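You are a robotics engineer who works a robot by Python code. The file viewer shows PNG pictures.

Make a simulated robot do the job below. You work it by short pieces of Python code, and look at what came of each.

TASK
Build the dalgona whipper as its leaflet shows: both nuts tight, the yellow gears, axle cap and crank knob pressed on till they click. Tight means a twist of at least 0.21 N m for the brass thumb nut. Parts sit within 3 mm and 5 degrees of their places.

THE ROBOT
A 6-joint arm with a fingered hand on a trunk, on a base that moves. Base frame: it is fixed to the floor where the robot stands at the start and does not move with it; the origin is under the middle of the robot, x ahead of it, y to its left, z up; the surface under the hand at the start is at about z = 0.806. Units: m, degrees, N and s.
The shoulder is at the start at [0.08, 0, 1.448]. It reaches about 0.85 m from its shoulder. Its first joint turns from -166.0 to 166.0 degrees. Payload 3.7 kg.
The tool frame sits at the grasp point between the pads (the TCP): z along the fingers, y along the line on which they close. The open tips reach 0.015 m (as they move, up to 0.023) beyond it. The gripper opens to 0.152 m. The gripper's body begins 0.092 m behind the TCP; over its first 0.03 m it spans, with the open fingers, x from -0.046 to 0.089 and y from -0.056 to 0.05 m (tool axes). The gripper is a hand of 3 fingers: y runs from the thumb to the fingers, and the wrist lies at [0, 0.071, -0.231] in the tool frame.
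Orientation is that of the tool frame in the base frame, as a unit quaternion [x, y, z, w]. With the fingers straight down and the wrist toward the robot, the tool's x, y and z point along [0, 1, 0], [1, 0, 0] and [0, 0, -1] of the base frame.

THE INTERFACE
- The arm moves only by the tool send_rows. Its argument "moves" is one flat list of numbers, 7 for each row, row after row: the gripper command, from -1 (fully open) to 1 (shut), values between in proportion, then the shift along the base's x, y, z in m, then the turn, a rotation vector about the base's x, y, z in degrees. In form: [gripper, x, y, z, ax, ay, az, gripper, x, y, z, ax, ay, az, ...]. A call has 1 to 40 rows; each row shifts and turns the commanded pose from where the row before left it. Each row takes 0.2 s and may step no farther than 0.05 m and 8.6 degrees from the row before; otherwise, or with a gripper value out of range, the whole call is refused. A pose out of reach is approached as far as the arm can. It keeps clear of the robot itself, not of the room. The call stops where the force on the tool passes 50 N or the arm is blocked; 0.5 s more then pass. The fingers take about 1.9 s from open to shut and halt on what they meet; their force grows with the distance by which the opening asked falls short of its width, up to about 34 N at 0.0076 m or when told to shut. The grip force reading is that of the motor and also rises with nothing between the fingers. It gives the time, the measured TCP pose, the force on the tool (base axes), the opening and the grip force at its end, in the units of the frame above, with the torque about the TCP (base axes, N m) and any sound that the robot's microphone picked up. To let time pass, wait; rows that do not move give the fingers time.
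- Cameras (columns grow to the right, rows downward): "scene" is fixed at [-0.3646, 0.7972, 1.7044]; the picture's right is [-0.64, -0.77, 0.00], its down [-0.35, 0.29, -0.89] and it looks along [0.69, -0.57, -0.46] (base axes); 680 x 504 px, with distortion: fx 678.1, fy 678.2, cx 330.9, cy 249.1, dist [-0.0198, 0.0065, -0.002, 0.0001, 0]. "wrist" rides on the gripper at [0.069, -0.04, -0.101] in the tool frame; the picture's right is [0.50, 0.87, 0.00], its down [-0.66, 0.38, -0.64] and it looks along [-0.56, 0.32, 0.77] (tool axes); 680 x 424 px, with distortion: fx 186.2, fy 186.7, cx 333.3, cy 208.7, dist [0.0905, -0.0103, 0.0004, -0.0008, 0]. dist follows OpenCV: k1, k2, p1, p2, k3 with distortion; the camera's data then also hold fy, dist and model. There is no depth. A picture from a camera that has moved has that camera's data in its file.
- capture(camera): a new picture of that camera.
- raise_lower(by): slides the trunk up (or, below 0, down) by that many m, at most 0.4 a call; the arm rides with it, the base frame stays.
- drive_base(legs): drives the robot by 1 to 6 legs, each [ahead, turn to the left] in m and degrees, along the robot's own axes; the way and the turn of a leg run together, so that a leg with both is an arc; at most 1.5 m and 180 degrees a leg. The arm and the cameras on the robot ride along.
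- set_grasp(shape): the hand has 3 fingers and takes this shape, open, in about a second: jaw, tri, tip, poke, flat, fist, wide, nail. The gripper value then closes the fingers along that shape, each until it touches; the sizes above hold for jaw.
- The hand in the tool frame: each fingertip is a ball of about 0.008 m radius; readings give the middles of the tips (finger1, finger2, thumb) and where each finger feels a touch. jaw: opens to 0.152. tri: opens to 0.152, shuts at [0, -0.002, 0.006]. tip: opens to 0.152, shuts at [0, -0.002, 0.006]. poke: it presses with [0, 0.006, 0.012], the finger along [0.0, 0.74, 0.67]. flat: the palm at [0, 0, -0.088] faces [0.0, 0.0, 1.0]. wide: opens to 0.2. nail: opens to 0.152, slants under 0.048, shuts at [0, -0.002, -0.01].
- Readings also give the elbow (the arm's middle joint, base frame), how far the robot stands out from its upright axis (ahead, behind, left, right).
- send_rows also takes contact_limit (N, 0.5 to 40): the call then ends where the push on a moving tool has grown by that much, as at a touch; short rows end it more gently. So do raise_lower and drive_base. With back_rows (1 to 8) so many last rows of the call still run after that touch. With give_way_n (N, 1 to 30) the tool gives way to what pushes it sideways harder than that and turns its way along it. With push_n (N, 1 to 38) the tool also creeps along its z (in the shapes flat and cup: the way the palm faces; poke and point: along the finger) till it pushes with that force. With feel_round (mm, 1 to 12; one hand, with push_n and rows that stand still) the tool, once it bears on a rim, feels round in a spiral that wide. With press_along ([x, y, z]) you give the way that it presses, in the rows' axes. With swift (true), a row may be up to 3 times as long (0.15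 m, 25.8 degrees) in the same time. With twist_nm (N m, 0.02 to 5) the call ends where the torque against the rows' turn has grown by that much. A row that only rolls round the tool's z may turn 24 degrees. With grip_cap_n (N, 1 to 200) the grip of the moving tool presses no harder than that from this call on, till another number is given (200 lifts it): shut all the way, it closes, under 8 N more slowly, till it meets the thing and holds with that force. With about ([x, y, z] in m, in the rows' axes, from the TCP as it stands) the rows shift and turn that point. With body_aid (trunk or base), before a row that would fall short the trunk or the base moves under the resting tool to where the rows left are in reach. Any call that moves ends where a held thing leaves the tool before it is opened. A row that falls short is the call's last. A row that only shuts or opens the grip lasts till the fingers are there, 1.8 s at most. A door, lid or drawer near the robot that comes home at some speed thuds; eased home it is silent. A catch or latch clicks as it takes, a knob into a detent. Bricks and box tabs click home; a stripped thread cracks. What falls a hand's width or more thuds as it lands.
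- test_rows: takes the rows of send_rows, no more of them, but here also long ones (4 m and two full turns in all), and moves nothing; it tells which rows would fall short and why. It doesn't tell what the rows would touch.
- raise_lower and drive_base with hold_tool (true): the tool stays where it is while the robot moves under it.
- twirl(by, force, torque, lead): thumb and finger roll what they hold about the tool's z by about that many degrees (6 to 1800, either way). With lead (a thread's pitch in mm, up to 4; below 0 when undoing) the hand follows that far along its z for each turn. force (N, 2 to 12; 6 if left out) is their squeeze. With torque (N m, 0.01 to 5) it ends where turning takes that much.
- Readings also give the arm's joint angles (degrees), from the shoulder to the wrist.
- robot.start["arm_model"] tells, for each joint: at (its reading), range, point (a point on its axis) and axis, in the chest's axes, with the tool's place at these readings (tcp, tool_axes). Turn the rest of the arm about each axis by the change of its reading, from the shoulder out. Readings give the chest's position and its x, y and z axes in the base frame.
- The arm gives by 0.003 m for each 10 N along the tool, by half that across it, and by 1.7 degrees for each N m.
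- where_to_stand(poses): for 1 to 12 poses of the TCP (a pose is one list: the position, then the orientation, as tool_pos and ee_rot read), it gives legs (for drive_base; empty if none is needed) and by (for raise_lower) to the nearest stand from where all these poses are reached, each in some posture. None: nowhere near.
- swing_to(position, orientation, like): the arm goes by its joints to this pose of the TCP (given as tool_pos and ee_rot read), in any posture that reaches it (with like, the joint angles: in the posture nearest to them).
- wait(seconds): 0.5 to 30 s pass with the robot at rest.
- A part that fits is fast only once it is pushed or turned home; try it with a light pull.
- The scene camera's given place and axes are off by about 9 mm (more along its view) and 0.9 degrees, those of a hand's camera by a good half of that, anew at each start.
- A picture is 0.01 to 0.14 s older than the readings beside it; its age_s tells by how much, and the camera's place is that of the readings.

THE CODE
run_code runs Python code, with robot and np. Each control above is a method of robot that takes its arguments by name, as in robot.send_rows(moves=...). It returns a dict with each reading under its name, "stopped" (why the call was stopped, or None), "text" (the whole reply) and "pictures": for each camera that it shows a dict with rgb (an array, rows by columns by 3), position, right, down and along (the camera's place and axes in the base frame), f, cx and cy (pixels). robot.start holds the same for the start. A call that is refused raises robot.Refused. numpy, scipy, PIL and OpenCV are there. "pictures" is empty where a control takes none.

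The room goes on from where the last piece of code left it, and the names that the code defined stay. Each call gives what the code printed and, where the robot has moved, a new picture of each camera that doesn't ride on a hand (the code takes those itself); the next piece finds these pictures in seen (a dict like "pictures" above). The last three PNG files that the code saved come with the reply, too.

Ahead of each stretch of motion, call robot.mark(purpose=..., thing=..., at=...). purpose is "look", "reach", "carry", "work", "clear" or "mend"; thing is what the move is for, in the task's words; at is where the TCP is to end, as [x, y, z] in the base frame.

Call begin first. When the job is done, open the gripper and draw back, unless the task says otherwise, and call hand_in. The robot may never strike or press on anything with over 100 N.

Request:
begin()

```text
The code runs in /workdir/runs/start0.
t: 0.0
tool_pos: [0.4899, -0.2031, 0.9221]
ee_rot: [0.707, 0.707, 0.0, 0.001]
contact_force: [0.6, -0.1, 0.5]
ft_torque: [0.04, 0.01, 0.01]
grip_width: 0.1519
grip_force: 0.0
shape: jaw
fingertips: [[0.0724, 0.0416, 0.0065], [-0.0722, 0.0422, 0.0068], [-0.0003, -0.0848, 0.0066]]
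joint angles: [22.8, 46.9, 0.0, 31.4, -16.0, -115.2, -24.8]
elbow: [0.3313, -0.1079, 1.242]
trunk travel left (down, up): [-0.809, 0.031]
robot x, y, heading: [0.0008, -0.0017, -0.1]
stands out: [0.621, 0.268, 0.304, 0.304]
chest position: [0.0003, -0.0006, 1.4479]
chest axes: [[1.0, 0.0, 0.0], [0.0, 1.0, 0.0001], [0.0, -0.0001, 1.0]]
at 0 s; pictures: scene
```

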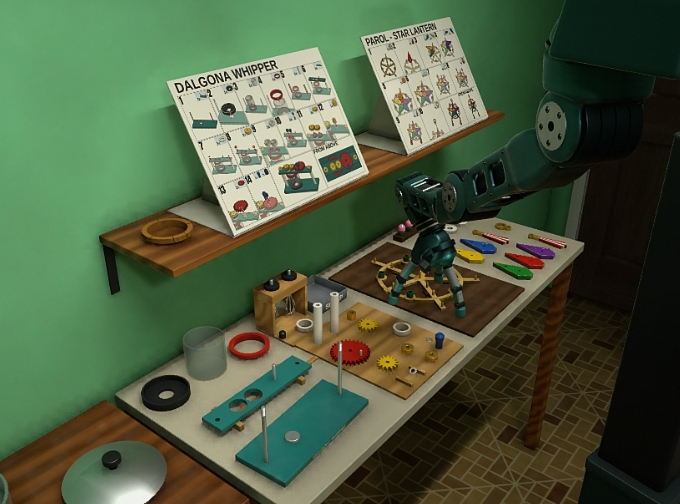

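```python
import numpy as np, cv2
from PIL import Image
s=robot.start
for k,v in s.items():
    if k!='pictures': print(k, v)
for k,p in s['pictures'].items():
    print(k,{a:(b if a!='rgb' else b.shape) for a,b in p.items()})
r=robot.capture(camera='wrist')
print(r.keys())
pw=r['pictures']['wrist']
print({a:(b if a!='rgb' else b.shape) for a,b in pw.items()})
Image.fromarray(pw['rgb']).resize((1360,848),Image.LANCZOS).save('w.png')
ps=s['pictures']['scene']
Image.fromarray(ps['rgb'][30:250,150:390]).resize((1200,1100),Image.LANCZOS).save('a.png')
Image.fromarray(ps['rgb'][250:500,120:480]).resize((1440,1000),Image.LANCZOS).save('b.png')
```

```text
stopped None
text t: 0.0
tool_pos: [0.4899, -0.2031, 0.9221]
ee_rot: [0.707, 0.707, 0.0, 0.001]
contact_force: [0.6, -0.1, 0.5]
ft_torque: [0.04, 0.01, 0.01]
grip_width: 0.1519
grip_force: 0.0
shape: jaw
fingertips: [[0.0724, 0.0416, 0.0065], [-0.0722, 0.0422, 0.0068], [-0.0003, -0.0848, 0.0066]]
joint angles: [22.8, 46.9, 0.0, 31.4, -16.0, -115.2, -24.8]
elbow: [0.3313, -0.1079, 1.242]
trunk travel left (down, up): [-0.809, 0.031]
robot x, y, heading: [0.0008, -0.0017, -0.1]
stands out: [0.621, 0.268, 0.304, 0.304]
chest position: [0.0003, -0.0006, 1.4479]
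chest axes: [[1.0, 0.0, 0.0], [0.0, 1.0, 0.0001], [0.0, -0.0001, 1.0]]
t 0.0
tool_pos [0.4899, -0.2031, 0.9221]
ee_rot [0.707, 0.707, 0.0, 0.001]
contact_force [0.6, -0.1, 0.5]
ft_torque [0.04, 0.01, 0.01]
grip_width 0.1519
grip_force 0.0
shape jaw
fingertips [[0.0724, 0.0416, 0.0065], [-0.0722, 0.0422, 0.0068], [-0.0003, -0.0848, 0.0066]]
joint angles [22.8, 46.9, 0.0, 31.4, -16.0, -115.2, -24.8]
elbow [0.3313, -0.1079, 1.242]
trunk travel left (down, up) [-0.809, 0.031]
robot x, y, heading [0.0008, -0.0017, -0.1]
stands out [0.621, 0.268, 0.304, 0.304]
chest position [0.0003, -0.0006, 1.4479]
chest axes [[1.0, 0.0, 0.0], [0.0, 1.0, 0.0001], [0.0, -0.0001, 1.0]]
arm_model {'at': [22.81, 46.92, 0.0, 31.4, -15.98, -115.17, -24.8], 'range': [[-164.0, 164.0], [-66.0, 124.0], [0.0, 0.0], [2.0, 147.0], [-164.0, 164.0], [-115.0, 55.0], [-172.0, 172.0]], 'point': [[0.0799, 0.0001, 0.0983], [0.0799, 0.0001, 0.0001], [0.1489, -0.0289, -0.0699], [0.3318, -0.1058, -0.2074], [0.4009, -0.1349, -0.2587], [0.5616, -0.2024, -0.2947], [0.5166, -0.2024, -0.3483]], 'axis': [[0.0, -0.0001, -1.0], [-0.3876, -0.9218, 0.0001], [0.0, 0.0, 0.0], [-0.3876, -0.9218, 0.0001], [0.9028, -0.3796, -0.2023], [-0.3213, -0.9077, 0.2697], [-0.6428, -0.0001, -0.7661]], 'slides': [False, False, False, False, False, False, False], 'tcp': [0.4909, -0.2025, -0.5253], 'tool_axes': [[0.0, 1.0, -0.0002], [1.0, 0.0, 0.0], [0.0, -0.0002, -1.0]]}
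scene {'position': array([-0.3646,  0.7972,  1.7044]), 'right': array([-0.6374, -0.7705,  0.    ]), 'down': array([-0.3524,  0.2915, -0.8893]), 'along': array([ 0.6852, -0.5668, -0.4574]), 'f': 678.1, 'cx': 330.9, 'cy': 249.1, 'fy': 678.2, 'dist': array([-0.0198,  0.0065, -0.002 ,  0.0001,  0.    ]), 'model': 'radial', 'age_s': 0.08, 'rgb': (504, 680, 3)}
wrist {'position': array([ 0.452 , -0.1334,  1.0217]), 'right': array([ 8.657e-01,  5.005e-01, -3.000e-04]), 'down': array([ 0.3837, -0.6632,  0.6425]), 'along': array([ 0.3213, -0.5563, -0.7663]), 'f': 186.2, 'cx': 333.3, 'cy': 208.7, 'fy': 186.7, 'dist': array([ 0.0905, -0.0103,  0.0004, -0.0008,  0.    ]), 'model': 'radial', 'age_s': 0.034, 'rgb': (424, 680, 3)}
dict_keys(['stopped', 'text', 'taken', 'pictures'])
{'position': array([ 0.452 , -0.1334,  1.0217]), 'right': array([ 8.657e-01,  5.005e-01, -3.000e-04]), 'down': array([ 0.3837, -0.6632,  0.6425]), 'along': array([ 0.3213, -0.5563, -0.7663]), 'f': 186.2, 'cx': 333.3, 'cy': 208.7, 'fy': 186.7, 'dist': array([ 0.0905, -0.0103,  0.0004, -0.0008,  0.    ]), 'model': 'radial', 'age_s': 0.034, 'rgb': (424, 680, 3)}
at 0 s; pictures: w.png, a.png, b.png
```

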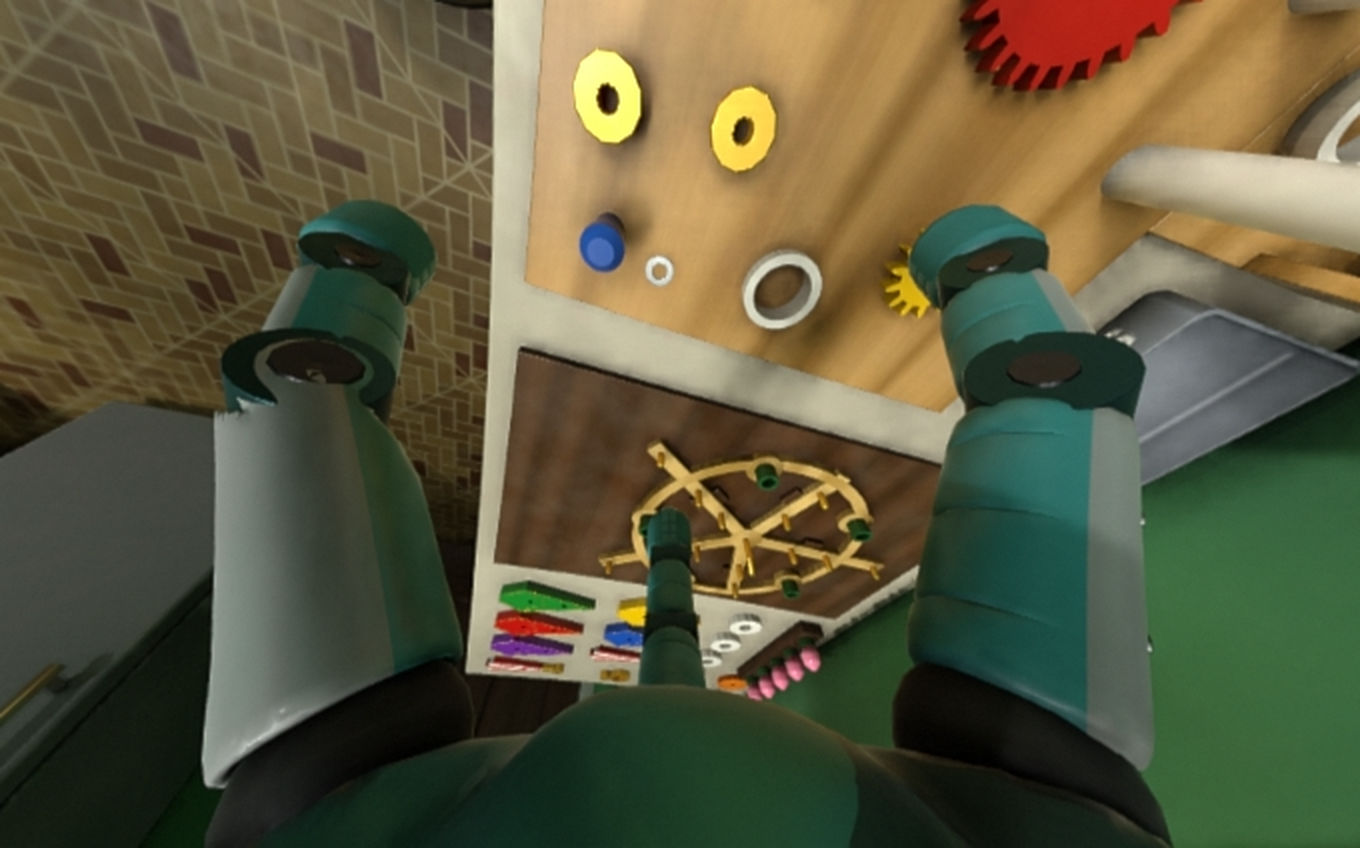

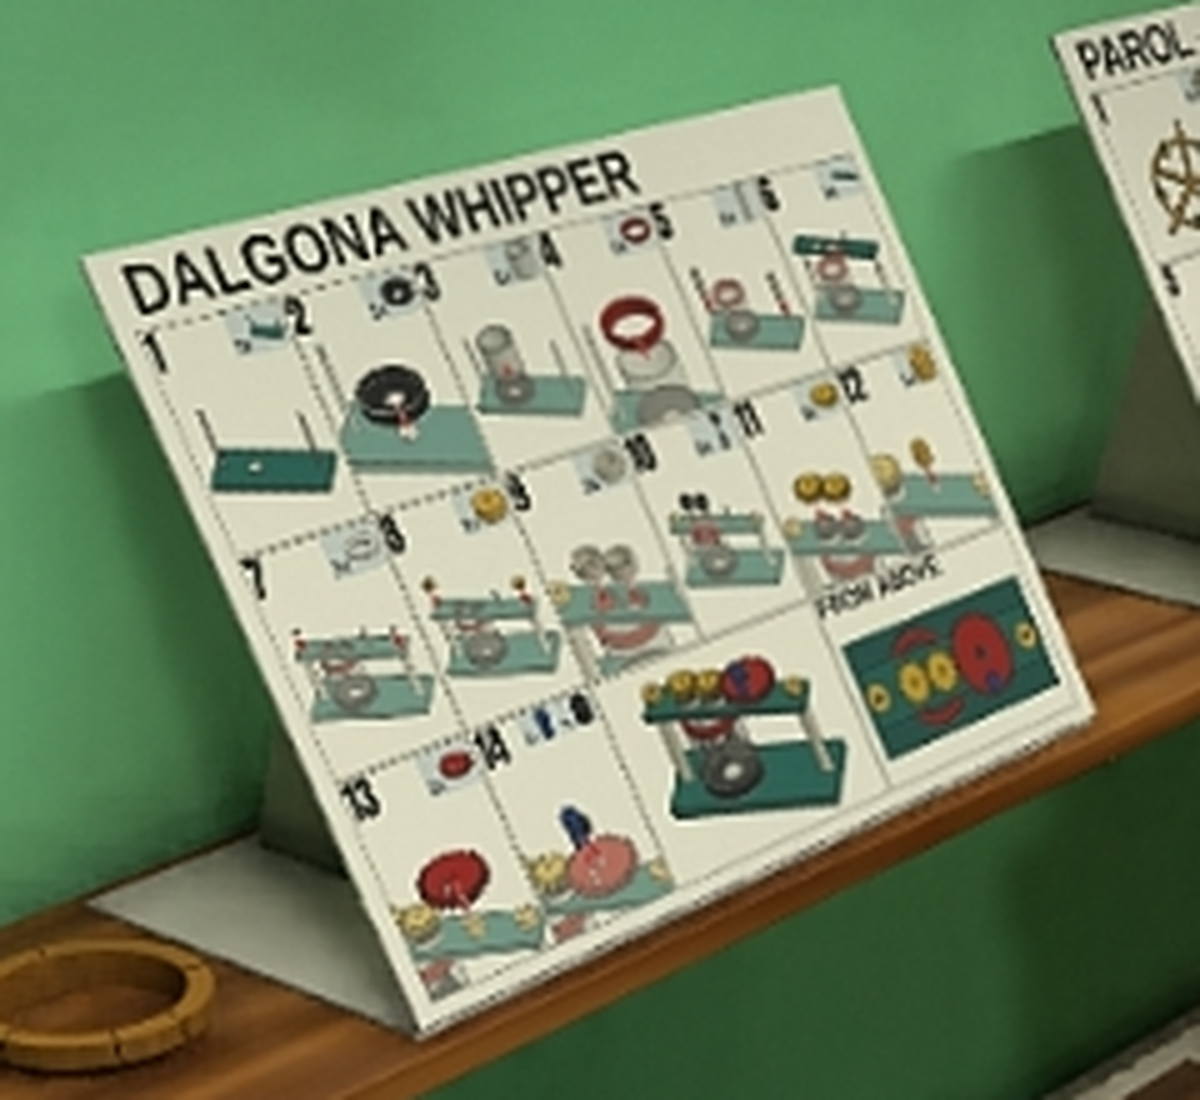

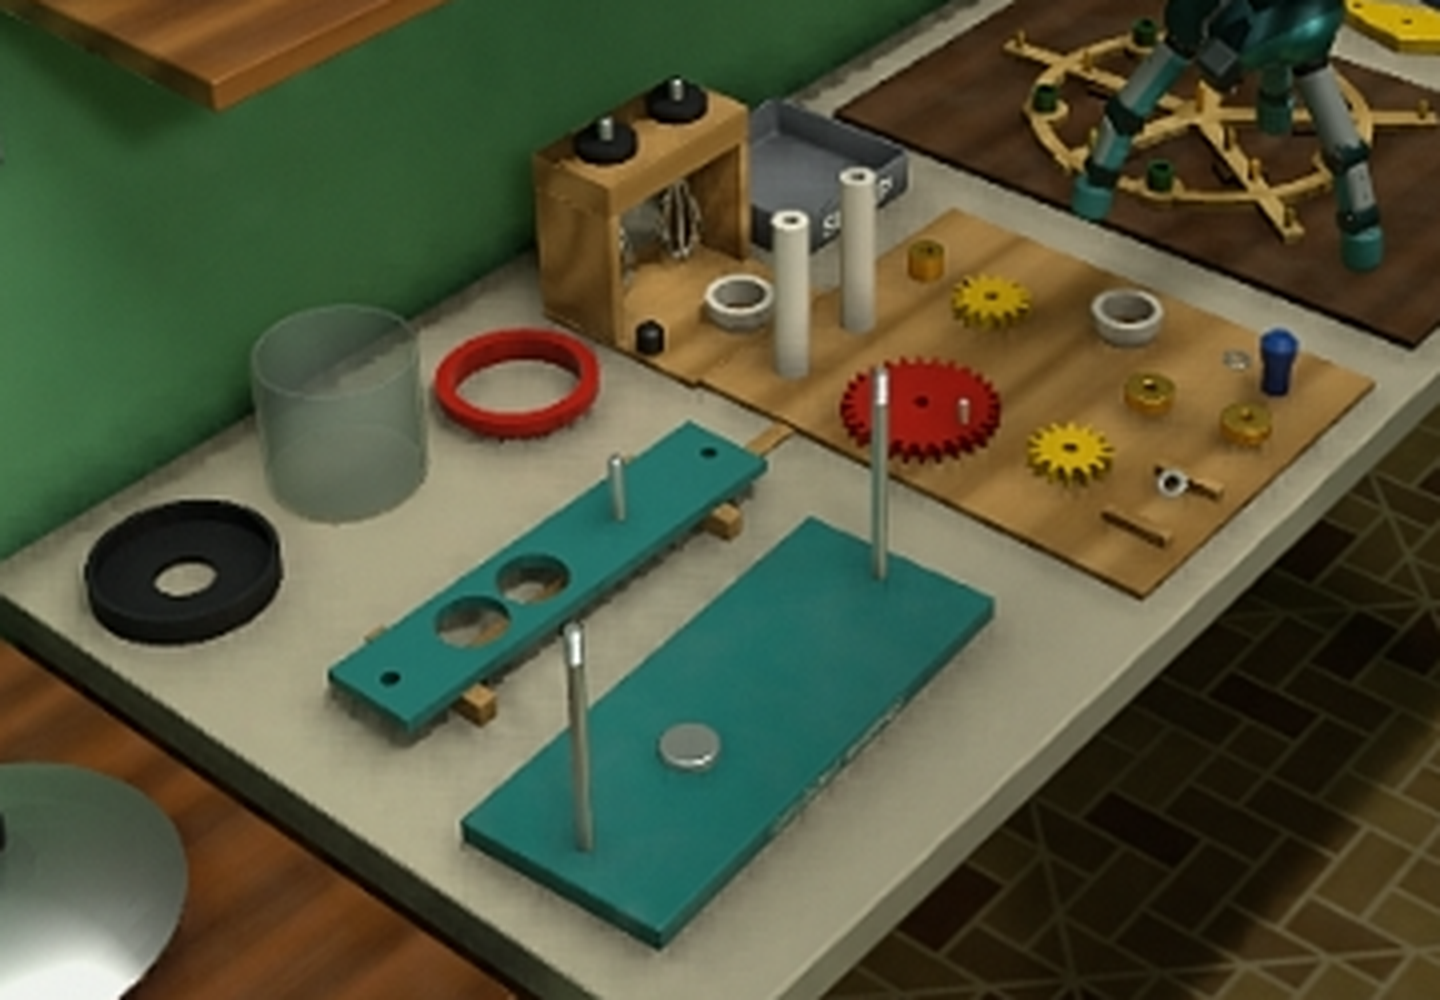

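```python
def avg(cam,n=12):
    ims=[];
    for i in range(n):
        p=robot.capture(camera=cam)['pictures'][cam]
        ims.append(p['rgb'].astype(np.float32))
    q=dict(p); q['rgb']=np.mean(ims,0)
    return q,ims
S0,ims=avg('scene',16)
print(np.std(ims,0).mean())
src=np.float32([[150+82/5,30+255/5],[150+838/5,30+86/5],[150+1095/5,30+715/5],[150+420/5,30+1035/5]])-0.5
W,H=1500,1200
M=cv2.getPerspectiveTransform(src,np.float32([[0,0],[W,0],[W,H],[0,H]]))
im=cv2.warpPerspective(S0['rgb'],M,(W,H),flags=cv2.INTER_LANCZOS4)
Image.fromarray(np.clip(im*1.15,0,255).astype(np.uint8)).save('a.png')
def crop(p,x0,y0,x1,y1,sc,fn,gain=1.0):
    im=np.clip(p['rgb'][y0:y1,x0:x1].astype(np.float32)*gain,0,255)
    im=cv2.resize(im,None,fx=sc,fy=sc,interpolation=cv2.INTER_CUBIC)
    Image.fromarray(np.clip(im,0,255).astype(np.uint8)).save(fn)
crop(S0,245,260,465,410,7,'b.png',1.2)
crop(S0,130,315,380,495,6,'c.png',1.2)
```

```text
0.72726315
at 0 s; pictures: a.png, b.png, c.png
```

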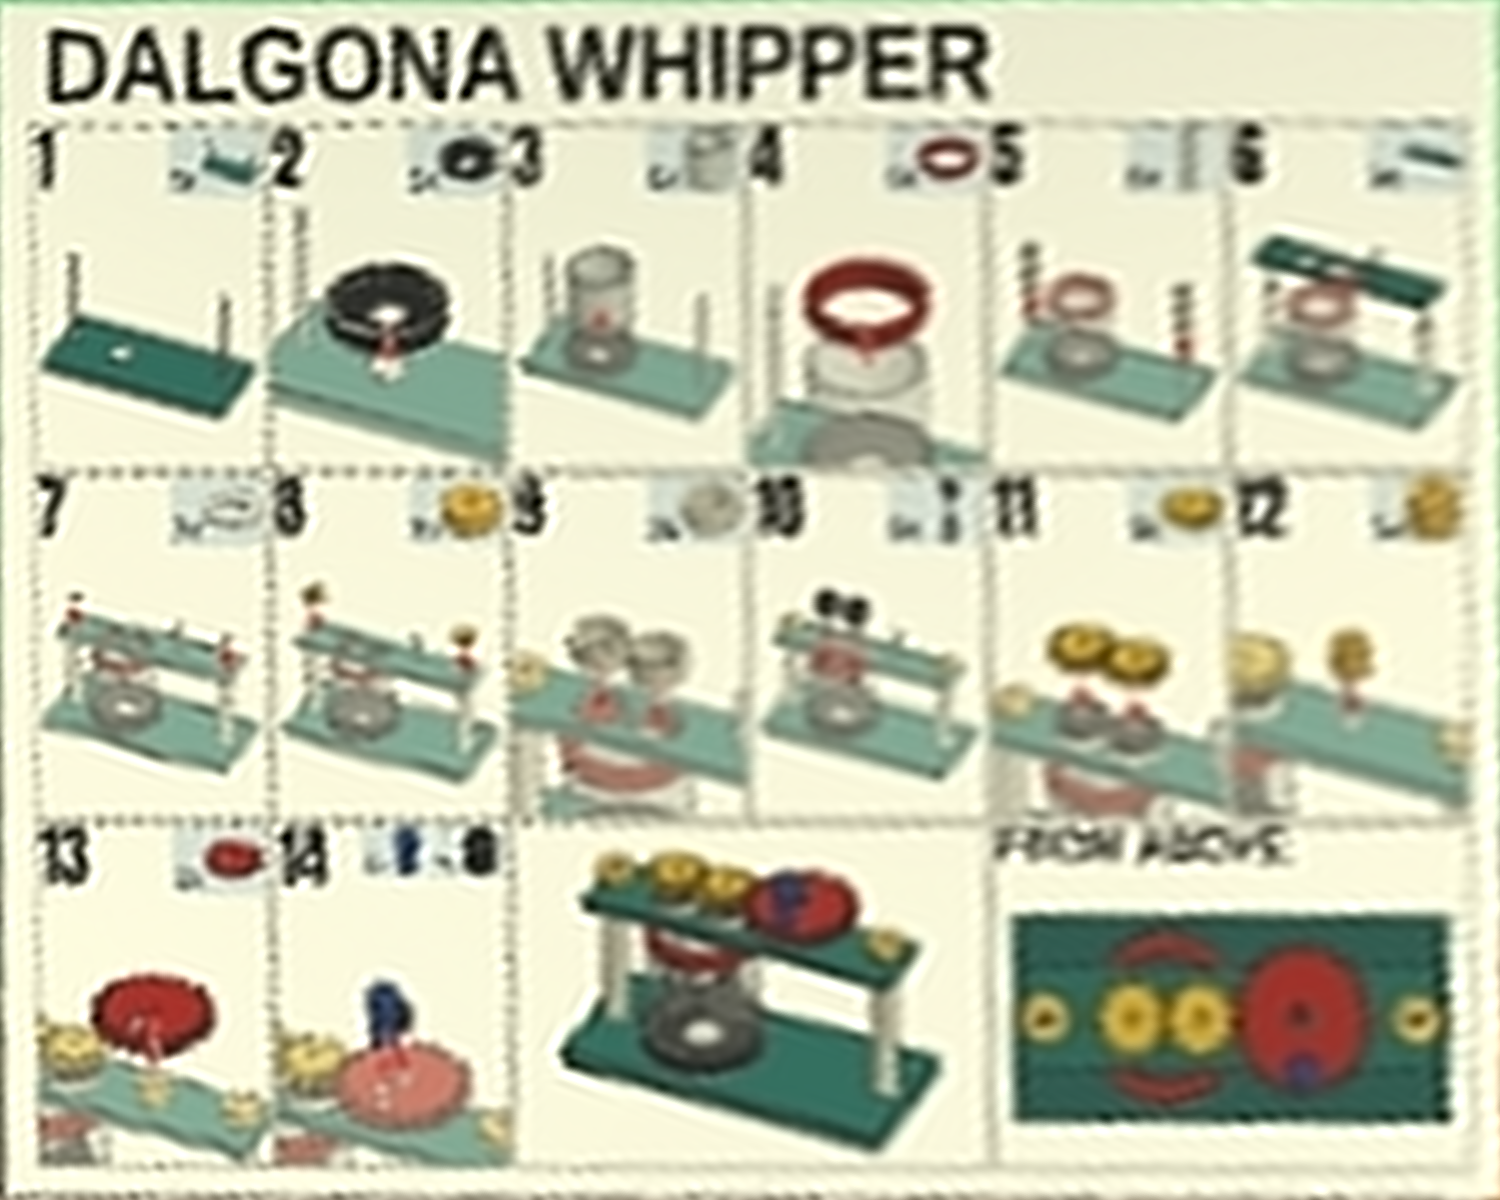

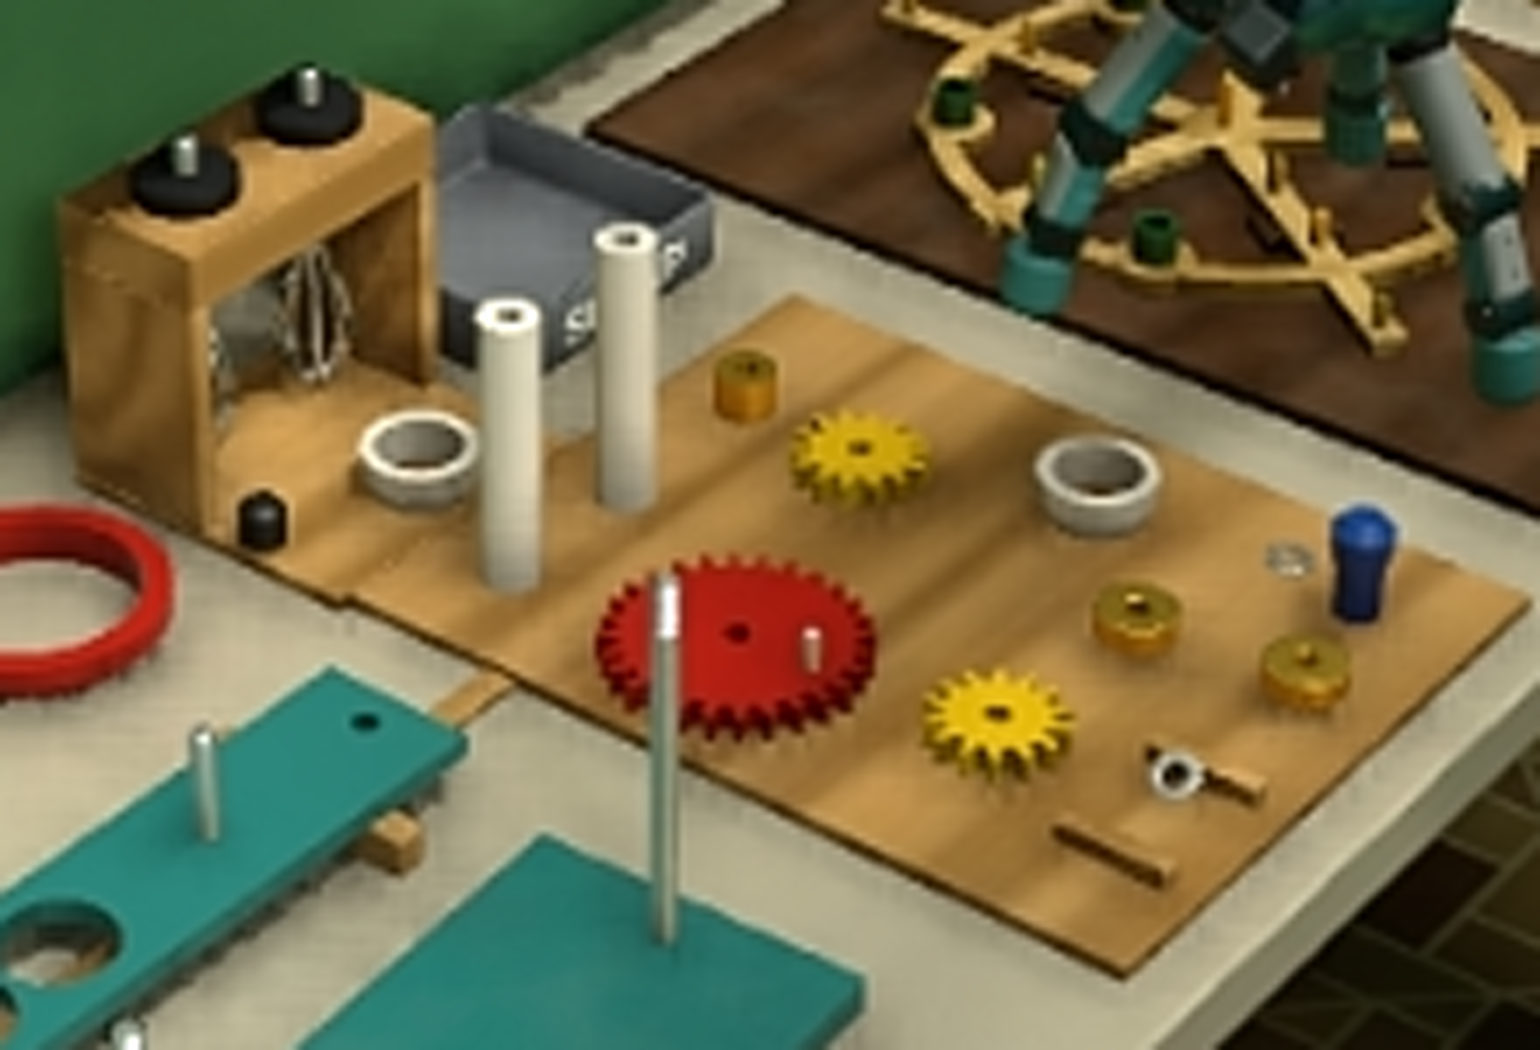

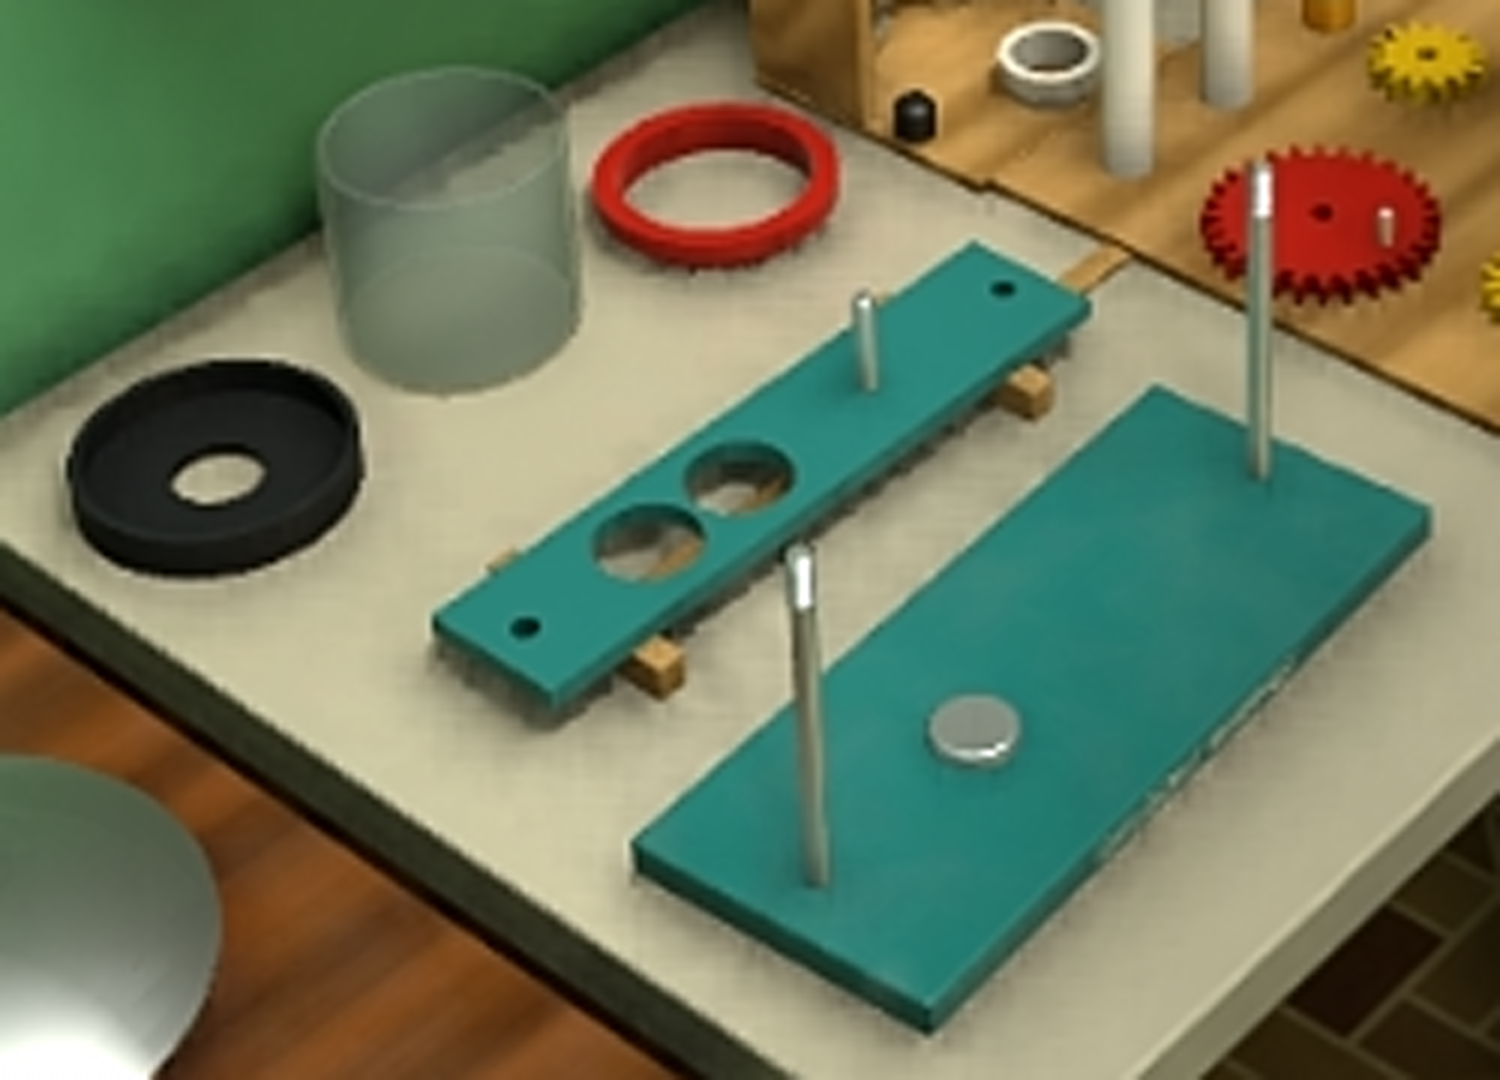

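```python
from scipy.spatial.transform import Rotation as Rot
def Kof(p): return np.array([[p['f'],0,p['cx']],[0,p['fy'],p['cy']],[0,0,1.]])
def Rof(p):
    R=np.array([p['right'],p['down'],p['along']],float).T
    U,_,Vt=np.linalg.svd(R); return U@Vt
def undist(p,uv):
    uv=np.array(uv,float).reshape(-1,2)
    k1,k2,p1,p2,k3=p['dist']
    xd=(uv[:,0]-p['cx'])/p['f']; yd=(uv[:,1]-p['cy'])/p['fy']
    x=xd.copy(); y=yd.copy()
    for i in range(60):
        r2=x*x+y*y; c=1+k1*r2+k2*r2*r2+k3*r2**3
        dx=2*p1*x*y+p2*(r2+2*x*x); dy=p1*(r2+2*y*y)+2*p2*x*y
        x=0.5*x+0.5*(xd-dx)/c; y=0.5*y+0.5*(yd-dy)/c
    return np.c_[x,y,np.ones(len(x))]
def ray(p,uv):
    d=undist(p,uv)@Rof(p).T
    return d/np.linalg.norm(d,axis=1,keepdims=True)
def onz(p,uv,z):
    d=ray(p,uv); o=np.array(p['position'])
    t=(z-o[2])/d[:,2]
    out=o+d*t[:,None]
    return out[0] if len(out)==1 else out
def proj(p,X):
    X=np.array(X,float).reshape(-1,3)
    c=(X-np.array(p['position']))@Rof(p)
    x=c[:,0]/c[:,2]; y=c[:,1]/c[:,2]
    k1,k2,p1,p2,k3=p['dist']
    r2=x*x+y*y; cc=1+k1*r2+k2*r2*r2+k3*r2**3
    xd=x*cc+2*p1*x*y+p2*(r2+2*x*x); yd=y*cc+p1*(r2+2*y*y)+2*p2*x*y
    out=np.c_[xd*p['f']+p['cx'],yd*p['fy']+p['cy']]
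    return out[0] if len(out)==1 else out
def tri(obs):
    A=np.zeros((3,3)); b=np.zeros(3)
    for p,uv in obs:
        d=ray(p,uv)[0]; P=np.eye(3)-np.outer(d,d); A+=P; b+=P@np.array(p['position'])
    X=np.linalg.solve(A,b)
    res=[np.linalg.norm(np.cross(X-np.array(p['position']),ray(p,uv)[0])) for p,uv in obs]
    return X,np.round(res,4)
np.set_printoptions(precision=4,suppress=True,linewidth=150)
B=lambda x,y:(245+(x+.5)/7-.5,260+(y+.5)/7-.5)
C=lambda x,y:(130+(x+.5)/6-.5,315+(y+.5)/6-.5)
W0,_=avg('wrist',6)
Wc=lambda x,y:((x+.5)/2-.5,(y+.5)/2-.5)
for n,a,b in [('nut1',B(1305,660),Wc(607,97)),('nut2',B(1137,606),Wc(743,129)),('washer',B(1288,559),Wc(659,270)),('bush',B(1098,470),Wc(782,290)),('knob',B(1364,518),Wc(600,249)),('matc',B(1530,598),Wc(526,281)),('matc2',B(797,295),Wc(940,410))]:
    print(n,*tri([(S0,a),(W0,b)]))
def ortho(p,z,x0,x1,y0,y1,res=0.0005,fn=None,gain=1.0,grid=0.05):
    # picture: up=+x, left=+y
    xs=np.arange(x1,x0,-res); ys=np.arange(y1,y0,-res)
    Y,X=np.meshgrid(ys,xs)
    P=np.c_[X.ravel(),Y.ravel(),np.full(X.size,z)]
    uv=proj(p,P).astype(np.float32)
    c=(P-np.array(p['position']))@Rof(p)
    bad=(c[:,2]<=0)|(np.hypot(c[:,0],c[:,1])/np.maximum(c[:,2],1e-6)>2.3)
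    uv[bad]=-10
    im=cv2.remap(p['rgb'].astype(np.float32),uv[:,0].reshape(X.shape),uv[:,1].reshape(X.shape),cv2.INTER_CUBIC)
    im=np.clip(im*gain,0,255).astype(np.uint8)
    if grid:
        im=im.copy()
        for gx in np.arange(np.ceil(x0/grid)*grid,x1,grid):
            r=int(round((x1-gx)/res)); cv2.line(im,(0,r),(14,r),(255,0,255),1); cv2.putText(im,'%.3f'%gx,(16,r+4),0,0.45,(255,0,255),1)
            for gy in np.arange(np.ceil(y0/grid)*grid,y1,grid):
                cc=int(round((y1-gy)/res)); cv2.drawMarker(im,(cc,r),(255,0,255),cv2.MARKER_CROSS,7,1)
        for gy in np.arange(np.ceil(y0/grid)*grid,y1,grid):
            cc=int(round((y1-gy)/res)); cv2.putText(im,'%.3f'%gy,(cc-20,14),0,0.45,(255,0,255),1)
    if fn: Image.fromarray(im).save(fn)
    return im
ortho(S0,0.80,0.3,0.85,-0.25,0.5,0.0005,'a.png',1.2);
```

```text
nut1 [ 0.4329 -0.1479  0.8198] [0.0001 0.0001]
nut2 [ 0.4862 -0.128   0.8201] [0.0007 0.0007]
washer [ 0.4846 -0.1973  0.8085] [0.0008 0.0008]
bush [ 0.5448 -0.1693  0.8238] [0.0013 0.0013]
knob [ 0.4517 -0.1928  0.8439] [0.0001 0.0001]
matc [ 0.4221 -0.2432  0.8058] [0.0006 0.0006]
matc2 [ 0.7151 -0.1873  0.8022] [0.0021 0.0021]
at 0 s; pictures: a.png
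```

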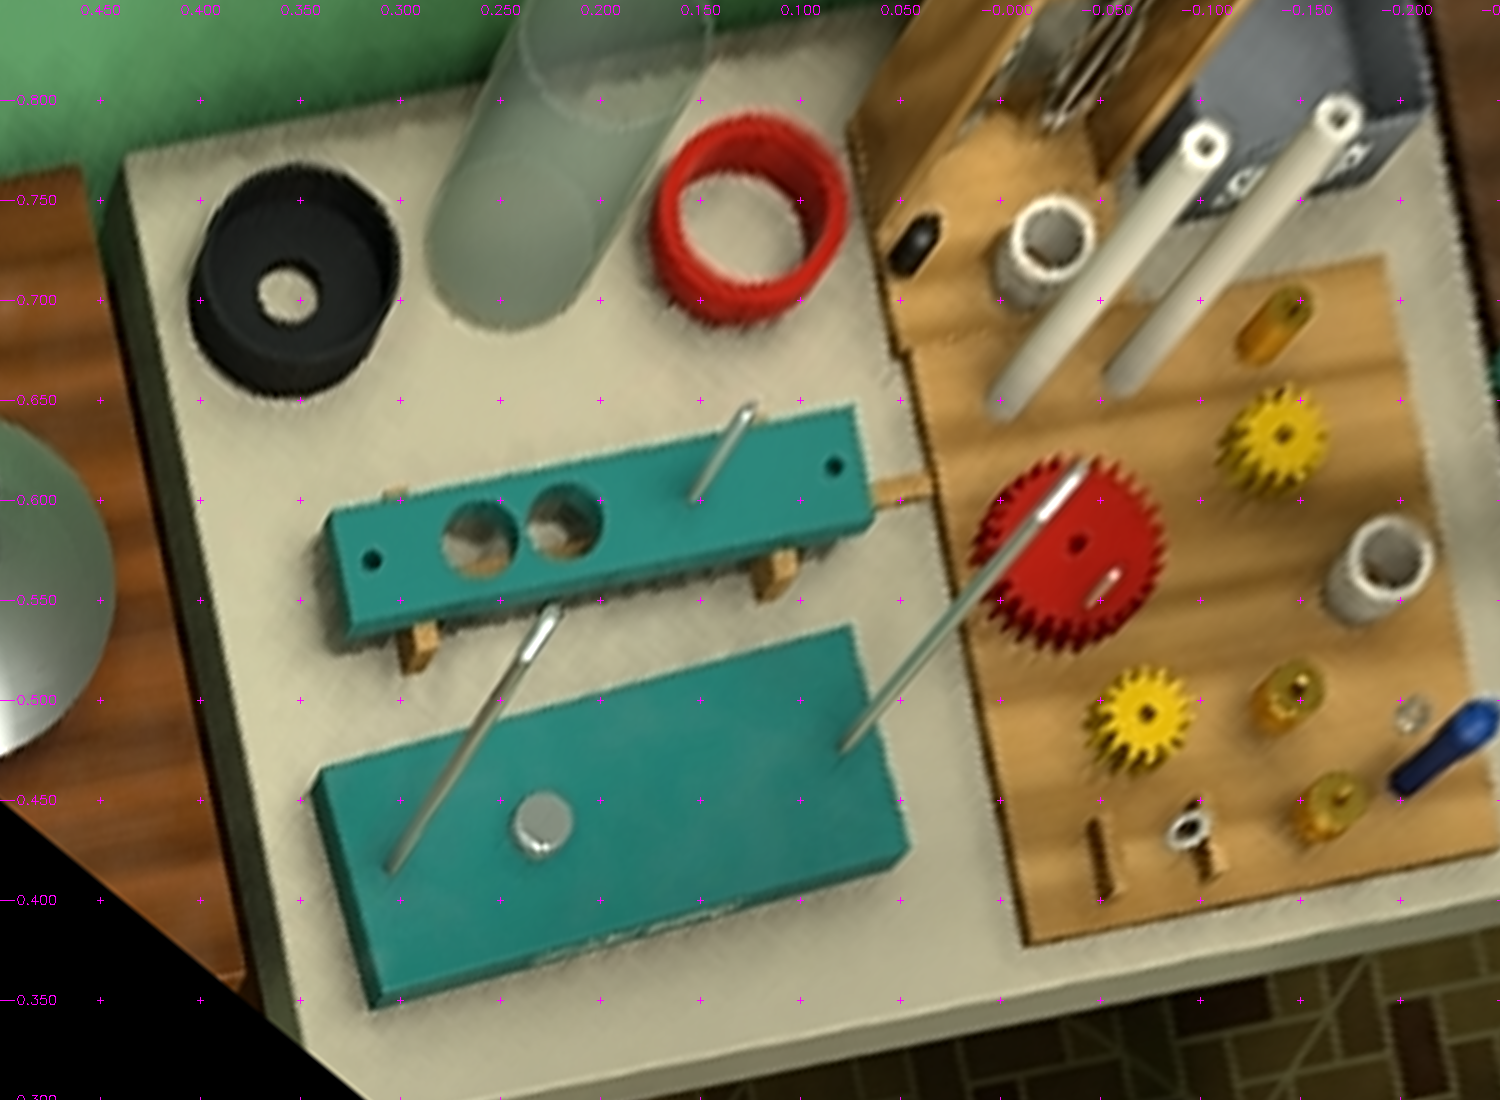

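```python
import time
crop(S0,80,90,520,320,3.5,'a.png',1.2)
# wall line from table back edge
for uv in [(116,395),(175,358),(250,314),(345,258)]: print(onz(S0,uv,0.802))
am=robot.start['arm_model']
A_at=np.array(am['at']);A_pt=np.array(am['point']);A_ax=np.array(am['axis']);A_rng=np.array(am['range'])
A_tcp=np.array(am['tcp']);A_R=np.array(am['tool_axes']).T
print(A_R)
def fk(q,full=False):
    R=np.eye(3);t=np.zeros(3);pts=[]
    for i in range(7):
        pts.append(R@A_pt[i]+t)
        if i==2: continue
        Ri=Rot.from_rotvec(A_ax[i]/np.linalg.norm(A_ax[i])*np.radians(q[i]-A_at[i])).as_matrix()
        t=t+R@(A_pt[i]-Ri@A_pt[i]); R=R@Ri
    if full: return R@A_tcp+t,R@A_R,np.array(pts)
    return R@A_tcp+t,R@A_R
from scipy.optimize import least_squares
def Rdown(yaw):
    return Rot.from_euler('z',yaw,degrees=True).as_matrix()@np.array([[0,1,0],[1,0,0],[0,0,-1.]])
idx=[0,1,3,4,5,6]
def ik(p,R,q0,chest=(0,0,1.448)):
    def f(x):
        q=np.zeros(7);q[idx]=x
        pp,RR=fk(q)
        return np.r_[(pp+chest-p)*100,Rot.from_matrix(RR@R.T).as_rotvec()*20]
    s=least_squares(f,np.array(q0)[idx])
    q=np.zeros(7);q[idx]=s.x
    return q,np.linalg.norm(s.fun)
q=A_at.copy()
for yaw in range(0,-200,-20):
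    q,e=ik(np.array([0.45,0.2,0.95]),Rdown(yaw),q); print(yaw,q.round(0),round(e,3))
q=A_at.copy()
for yaw in range(0,200,20):
    q,e=ik(np.array([0.45,0.2,0.95]),Rdown(yaw),q); print(yaw,q.round(0),round(e,3))
```

```text
[0.763  0.4379 0.802 ]
[0.8003 0.2829 0.802 ]
[0.8454 0.054  0.802 ]
[ 0.9193 -0.3168  0.802 ]
[[ 0.      1.      0.    ]
 [ 1.      0.     -0.0002]
 [-0.0002  0.     -1.    ]]
0 [ -24.   34.    0.   63.   21. -132.   34.] 0.0
-20 [ -22.   31.    0.   68.   32. -126.   55.] 0.0
-40 [ -20.   27.    0.   74.   39. -118.   74.] 0.0
-60 [ -19.   23.    0.   82.   42. -108.   91.] 0.0
-80 [-19.  19.   0.  88.  40. -98. 108.] 0.0
-100 [-20.  15.   0.  94.  34. -87. 125.] 0.0
-120 [-22.  12.   0.  99.  24. -78. 144.] 0.0
-140 [-26.  10.   0. 101.   9. -72. 166.] 0.0
-160 [-30.  10.   0. 101.  -7. -72. 190.] 0.0
-180 [-34.  12.   0.  99. -21. -77. 212.] 0.0
0 [ -24.   34.    0.   63.   21. -132.   34.] 0.0
20 [ -27.   36.    0.   60.    7. -135.   10.] 0.0
40 [ -30.   35.    0.   60.   -9. -135.  -14.] 0.0
60 [ -33.   34.    0.   63.  -23. -131.  -37.] 0.0
80 [ -35.   31.    0.   69.  -34. -125.  -58.] 0.0
100 [ -37.   27.    0.   76.  -40. -117.  -77.] 0.0
120 [ -38.   22.    0.   83.  -42. -107.  -94.] 0.0
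140 [ -38.   18.    0.   89.  -39.  -96. -111.] 0.0
160 [ -36.   14.    0.   95.  -32.  -85. -128.] 0.0
180 [ -34.   12.    0.   99.  -21.  -77. -148.] 0.0
at 0 s; pictures: a.png
```

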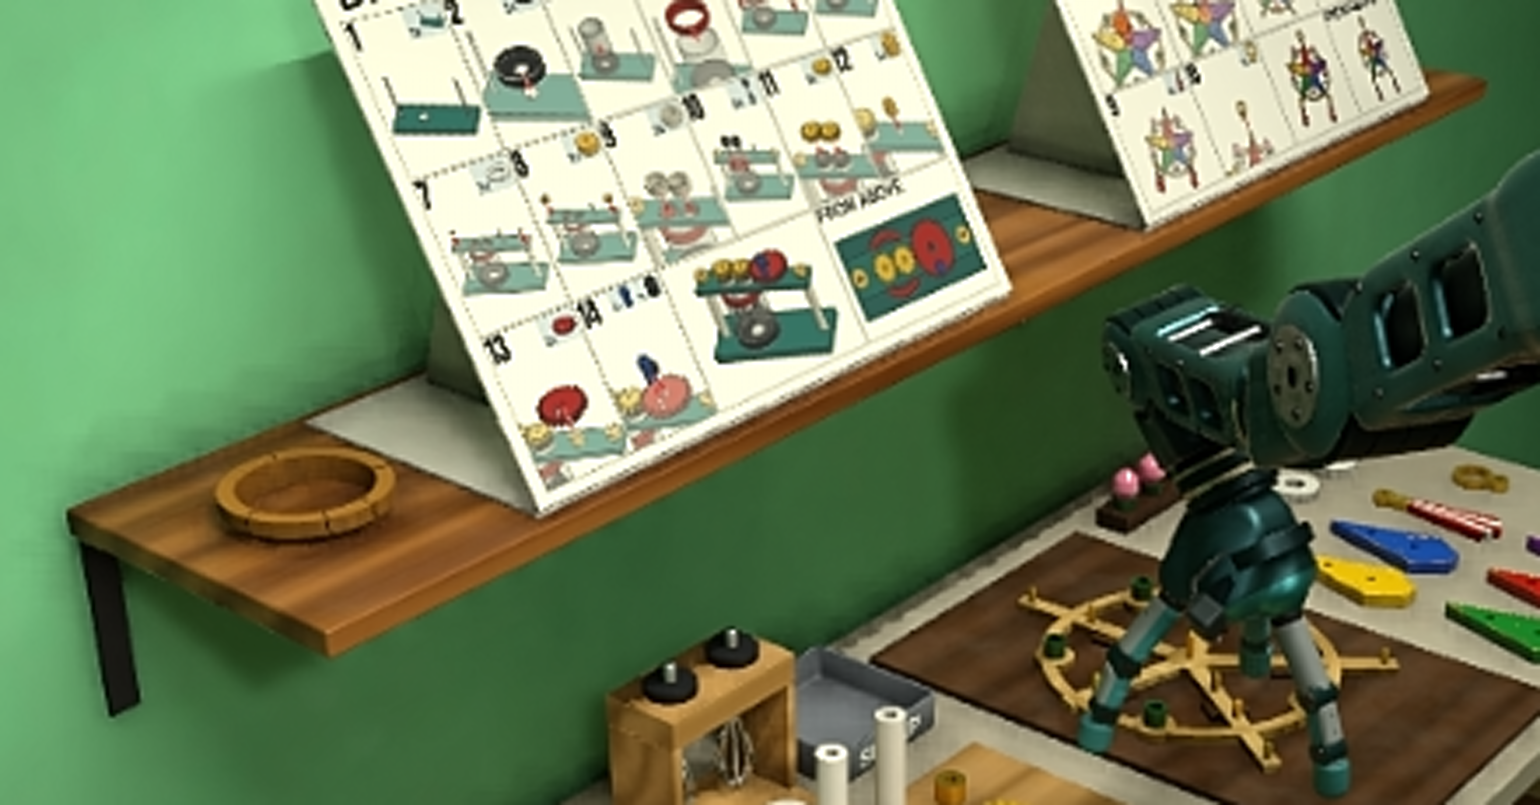

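```python
A=lambda x,y:(80+(x+.5)/3.5-.5,90+(y+.5)/3.5-.5)
th=np.radians(11.7); U=np.array([np.cos(th),np.sin(th),0]); V=np.array([-np.sin(th),np.cos(th),0])
def onplane(p,uv,n,d0):
    d=ray(p,uv)[0];o=np.array(p['position']); return o+d*(d0-o@n)/(d@n)
d0=np.array([0.763,0.4379,0])@U; print(d0)
for off in [0,0.02,0.04]:
    X=onplane(S0,A(68,512),U,d0+off); F=onz(S0,A(330,632),X[2]); F2=onz(S0,A(1486,80),X[2]); 
    print(off,X,F,F2,'u front',F@U,F2@U,'v',X@V,F@V, 'under',onplane(S0,A(328,656),U,F@U)[2])
    print('  leaflet',onz(S0,A(540,514),X[2]),onz(S0,A(1012,292),X[2]))
def height(p,uvb,zb,uvt):
    b=onz(p,uvb,zb); d=ray(p,uvt)[0];o=np.array(p['position'])
    t=((b-o)[:2]@d[:2])/(d[:2]@d[:2]); return b,(o+d*t)
for n,a,z,b in [('rodL',C(818,882),0.817,C(800,548)),('rodR',C(1260,478),0.817,C(1261,164)),('sp1',B(512,578),0.806,B(508,315)),('sp2',B(627,497),0.806,B(625,239)),('rack',B(207,528),0.806,B(192,264)),('knob',B(1356,610),0.806,B(1364,518)),('axle',C(870,388),0.825,C(863,296)),('glass',C(460,318),0.802,C(444,138))]:
    bb,tt=height(S0,a,z,b); print(n,bb,tt,'u',bb@U,'v',bb@V)
for uv in [B(185,140),B(310,72)]:
    for z in [0.93,0.94,0.95]: print(onz(S0,uv,z), onz(S0,uv,z)@U)
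for uv in [B(192,264),B(436,116),B(60,206)]:
    print(onz(S0,uv,0.91), onz(S0,uv,0.91)@U)
```

```text
0.8359475611410241
0 [0.7681 0.4135 1.1566] [0.5633 0.3692 1.1566] [ 0.803  -0.8225  1.1566] u front 0.626477503297333 0.6195661543167932 v 0.2491602925248394 0.24729248640999263 under 1.1447672195584646
  leaflet [0.6081 0.2232 1.1566] [ 0.6906 -0.1867  1.1566]
0.02 [0.79   0.4061 1.146 ] [0.5813 0.3609 1.146 ] [ 0.8257 -0.8539  1.146 ] u front 0.642415290691616 0.6353699112475328 v 0.23741964650140107 0.23551561838125706 under 1.1339143685176793
  leaflet [0.627  0.2121 1.146 ] [ 0.711  -0.2058  1.146 ]
0.04 [0.812  0.3986 1.1354] [0.5993 0.3526 1.1354] [ 0.8483 -0.8853  1.1354] u front 0.6583530780858987 0.6511736681782719 v 0.2256790004779627 0.2237387503525219 under 1.123061517476894
  leaflet [0.6459 0.2009 1.1354] [ 0.7315 -0.2248  1.1354]
rodL [0.4006 0.3144 0.817 ] [0.4003 0.3139 0.9441] u 0.45608125470222444 v 0.2266332041681811
rodR [0.4589 0.0932 0.817 ] [0.4592 0.0935 0.9453] u 0.4682697146811141 v -0.0018147474240624538
sp1 [0.6418 0.0038 0.806 ] [0.6421 0.0041 0.907 ] u 0.6292790137948101 v -0.12643474297974744
sp2 [ 0.654  -0.0553  0.806 ] [ 0.6545 -0.0546  0.9069] u 0.6291706342396417 v -0.186742792019784
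rack [0.7288 0.064  0.806 ] [0.7293 0.0647 0.9085] u 0.7266583506183212 v -0.08509563266163007
knob [ 0.4535 -0.1953  0.806 ] [ 0.4536 -0.1953  0.8418] u 0.404491065553612 v -0.2832189144390623
axle [0.5737 0.1721 0.825 ] [0.5742 0.1728 0.8642] u 0.5966731084771982 v 0.05219976448844358
glass [0.7258 0.247  0.802 ] [0.7253 0.2461 0.8806] u 0.760795893896852 v 0.09470900421369406
[0.7653 0.0411 0.93  ] 0.7577502447382337
[0.7507 0.0508 0.94  ] 0.7454424858328527
[0.7361 0.0606 0.95  ] 0.7331347269274717
[ 0.7763 -0.018   0.93  ] 0.7565266451975944
[ 0.7616 -0.0074  0.94  ] 0.7442346869061162
[0.7468 0.0031 0.95  ] 0.7319427286146377
[0.7273 0.0661 0.91  ] 0.7255484806272049
[ 0.7537 -0.0537  0.91  ] 0.7271132679859363
[0.7849 0.0784 0.91  ] 0.7844593376998805
at 0 s; pictures: none, as the robot has not moved
```

```python
im=(255*(S0['rgb']/255)**0.55).astype(np.uint8)
Image.fromarray(im[:,300:]).resize((380*3,504*3),Image.LANCZOS).save('a.png')
print(onz(S0,(531,446),0), onz(S0,(531,446),0)@U, onz(S0,(531,446),0)@V)
for z in [0.3,0.5,0.7,0.8,0.9]:
    print(z,[onz(S0,uv,z) for uv in [(587,460),(600,452),(640,478),(660,492)]])
def quat(R): return Rot.from_matrix(R).as_quat()
poses=[[0.705,0.355,0.815]+list(quat(Rdown(205))),[0.42,0.24,0.85]+list(quat(Rdown(205))),[0.43,-0.15,0.815]+list(quat(Rdown(170)))]
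r=robot.where_to_stand(poses=[list(map(float,p)) for p in poses]); print(r['text'])
```

```text
[ 0.5706 -0.8908  0.    ] 0.3781552999912763 -0.9879800242320959
0.3 [array([ 0.2705, -0.6687,  0.3   ]), array([ 0.2639, -0.7255,  0.3   ]), array([ 0.139 , -0.7199,  0.3   ]), array([ 0.0789, -0.714 ,  0.3   ])]
0.5 [array([ 0.18, -0.46,  0.5 ]), array([ 0.1744, -0.5086,  0.5   ]), array([ 0.0673, -0.5039,  0.5   ]), array([ 0.0157, -0.4987,  0.5   ])]
0.7 [array([ 0.0896, -0.2512,  0.7   ]), array([ 0.0849, -0.2918,  0.7   ]), array([-0.0044, -0.2878,  0.7   ]), array([-0.0474, -0.2835,  0.7   ])]
0.8 [array([ 0.0444, -0.1468,  0.8   ]), array([ 0.0401, -0.1834,  0.8   ]), array([-0.0403, -0.1798,  0.8   ]), array([-0.079 , -0.1759,  0.8   ])]
0.9 [array([-0.0009, -0.0425,  0.9   ]), array([-0.0046, -0.0749,  0.9   ]), array([-0.0762, -0.0718,  0.9   ]), array([-0.1106, -0.0683,  0.9   ])]
legs: [[0.225, 0.0]]
by: -0.2
at 0 s; pictures: scene, a.png
```

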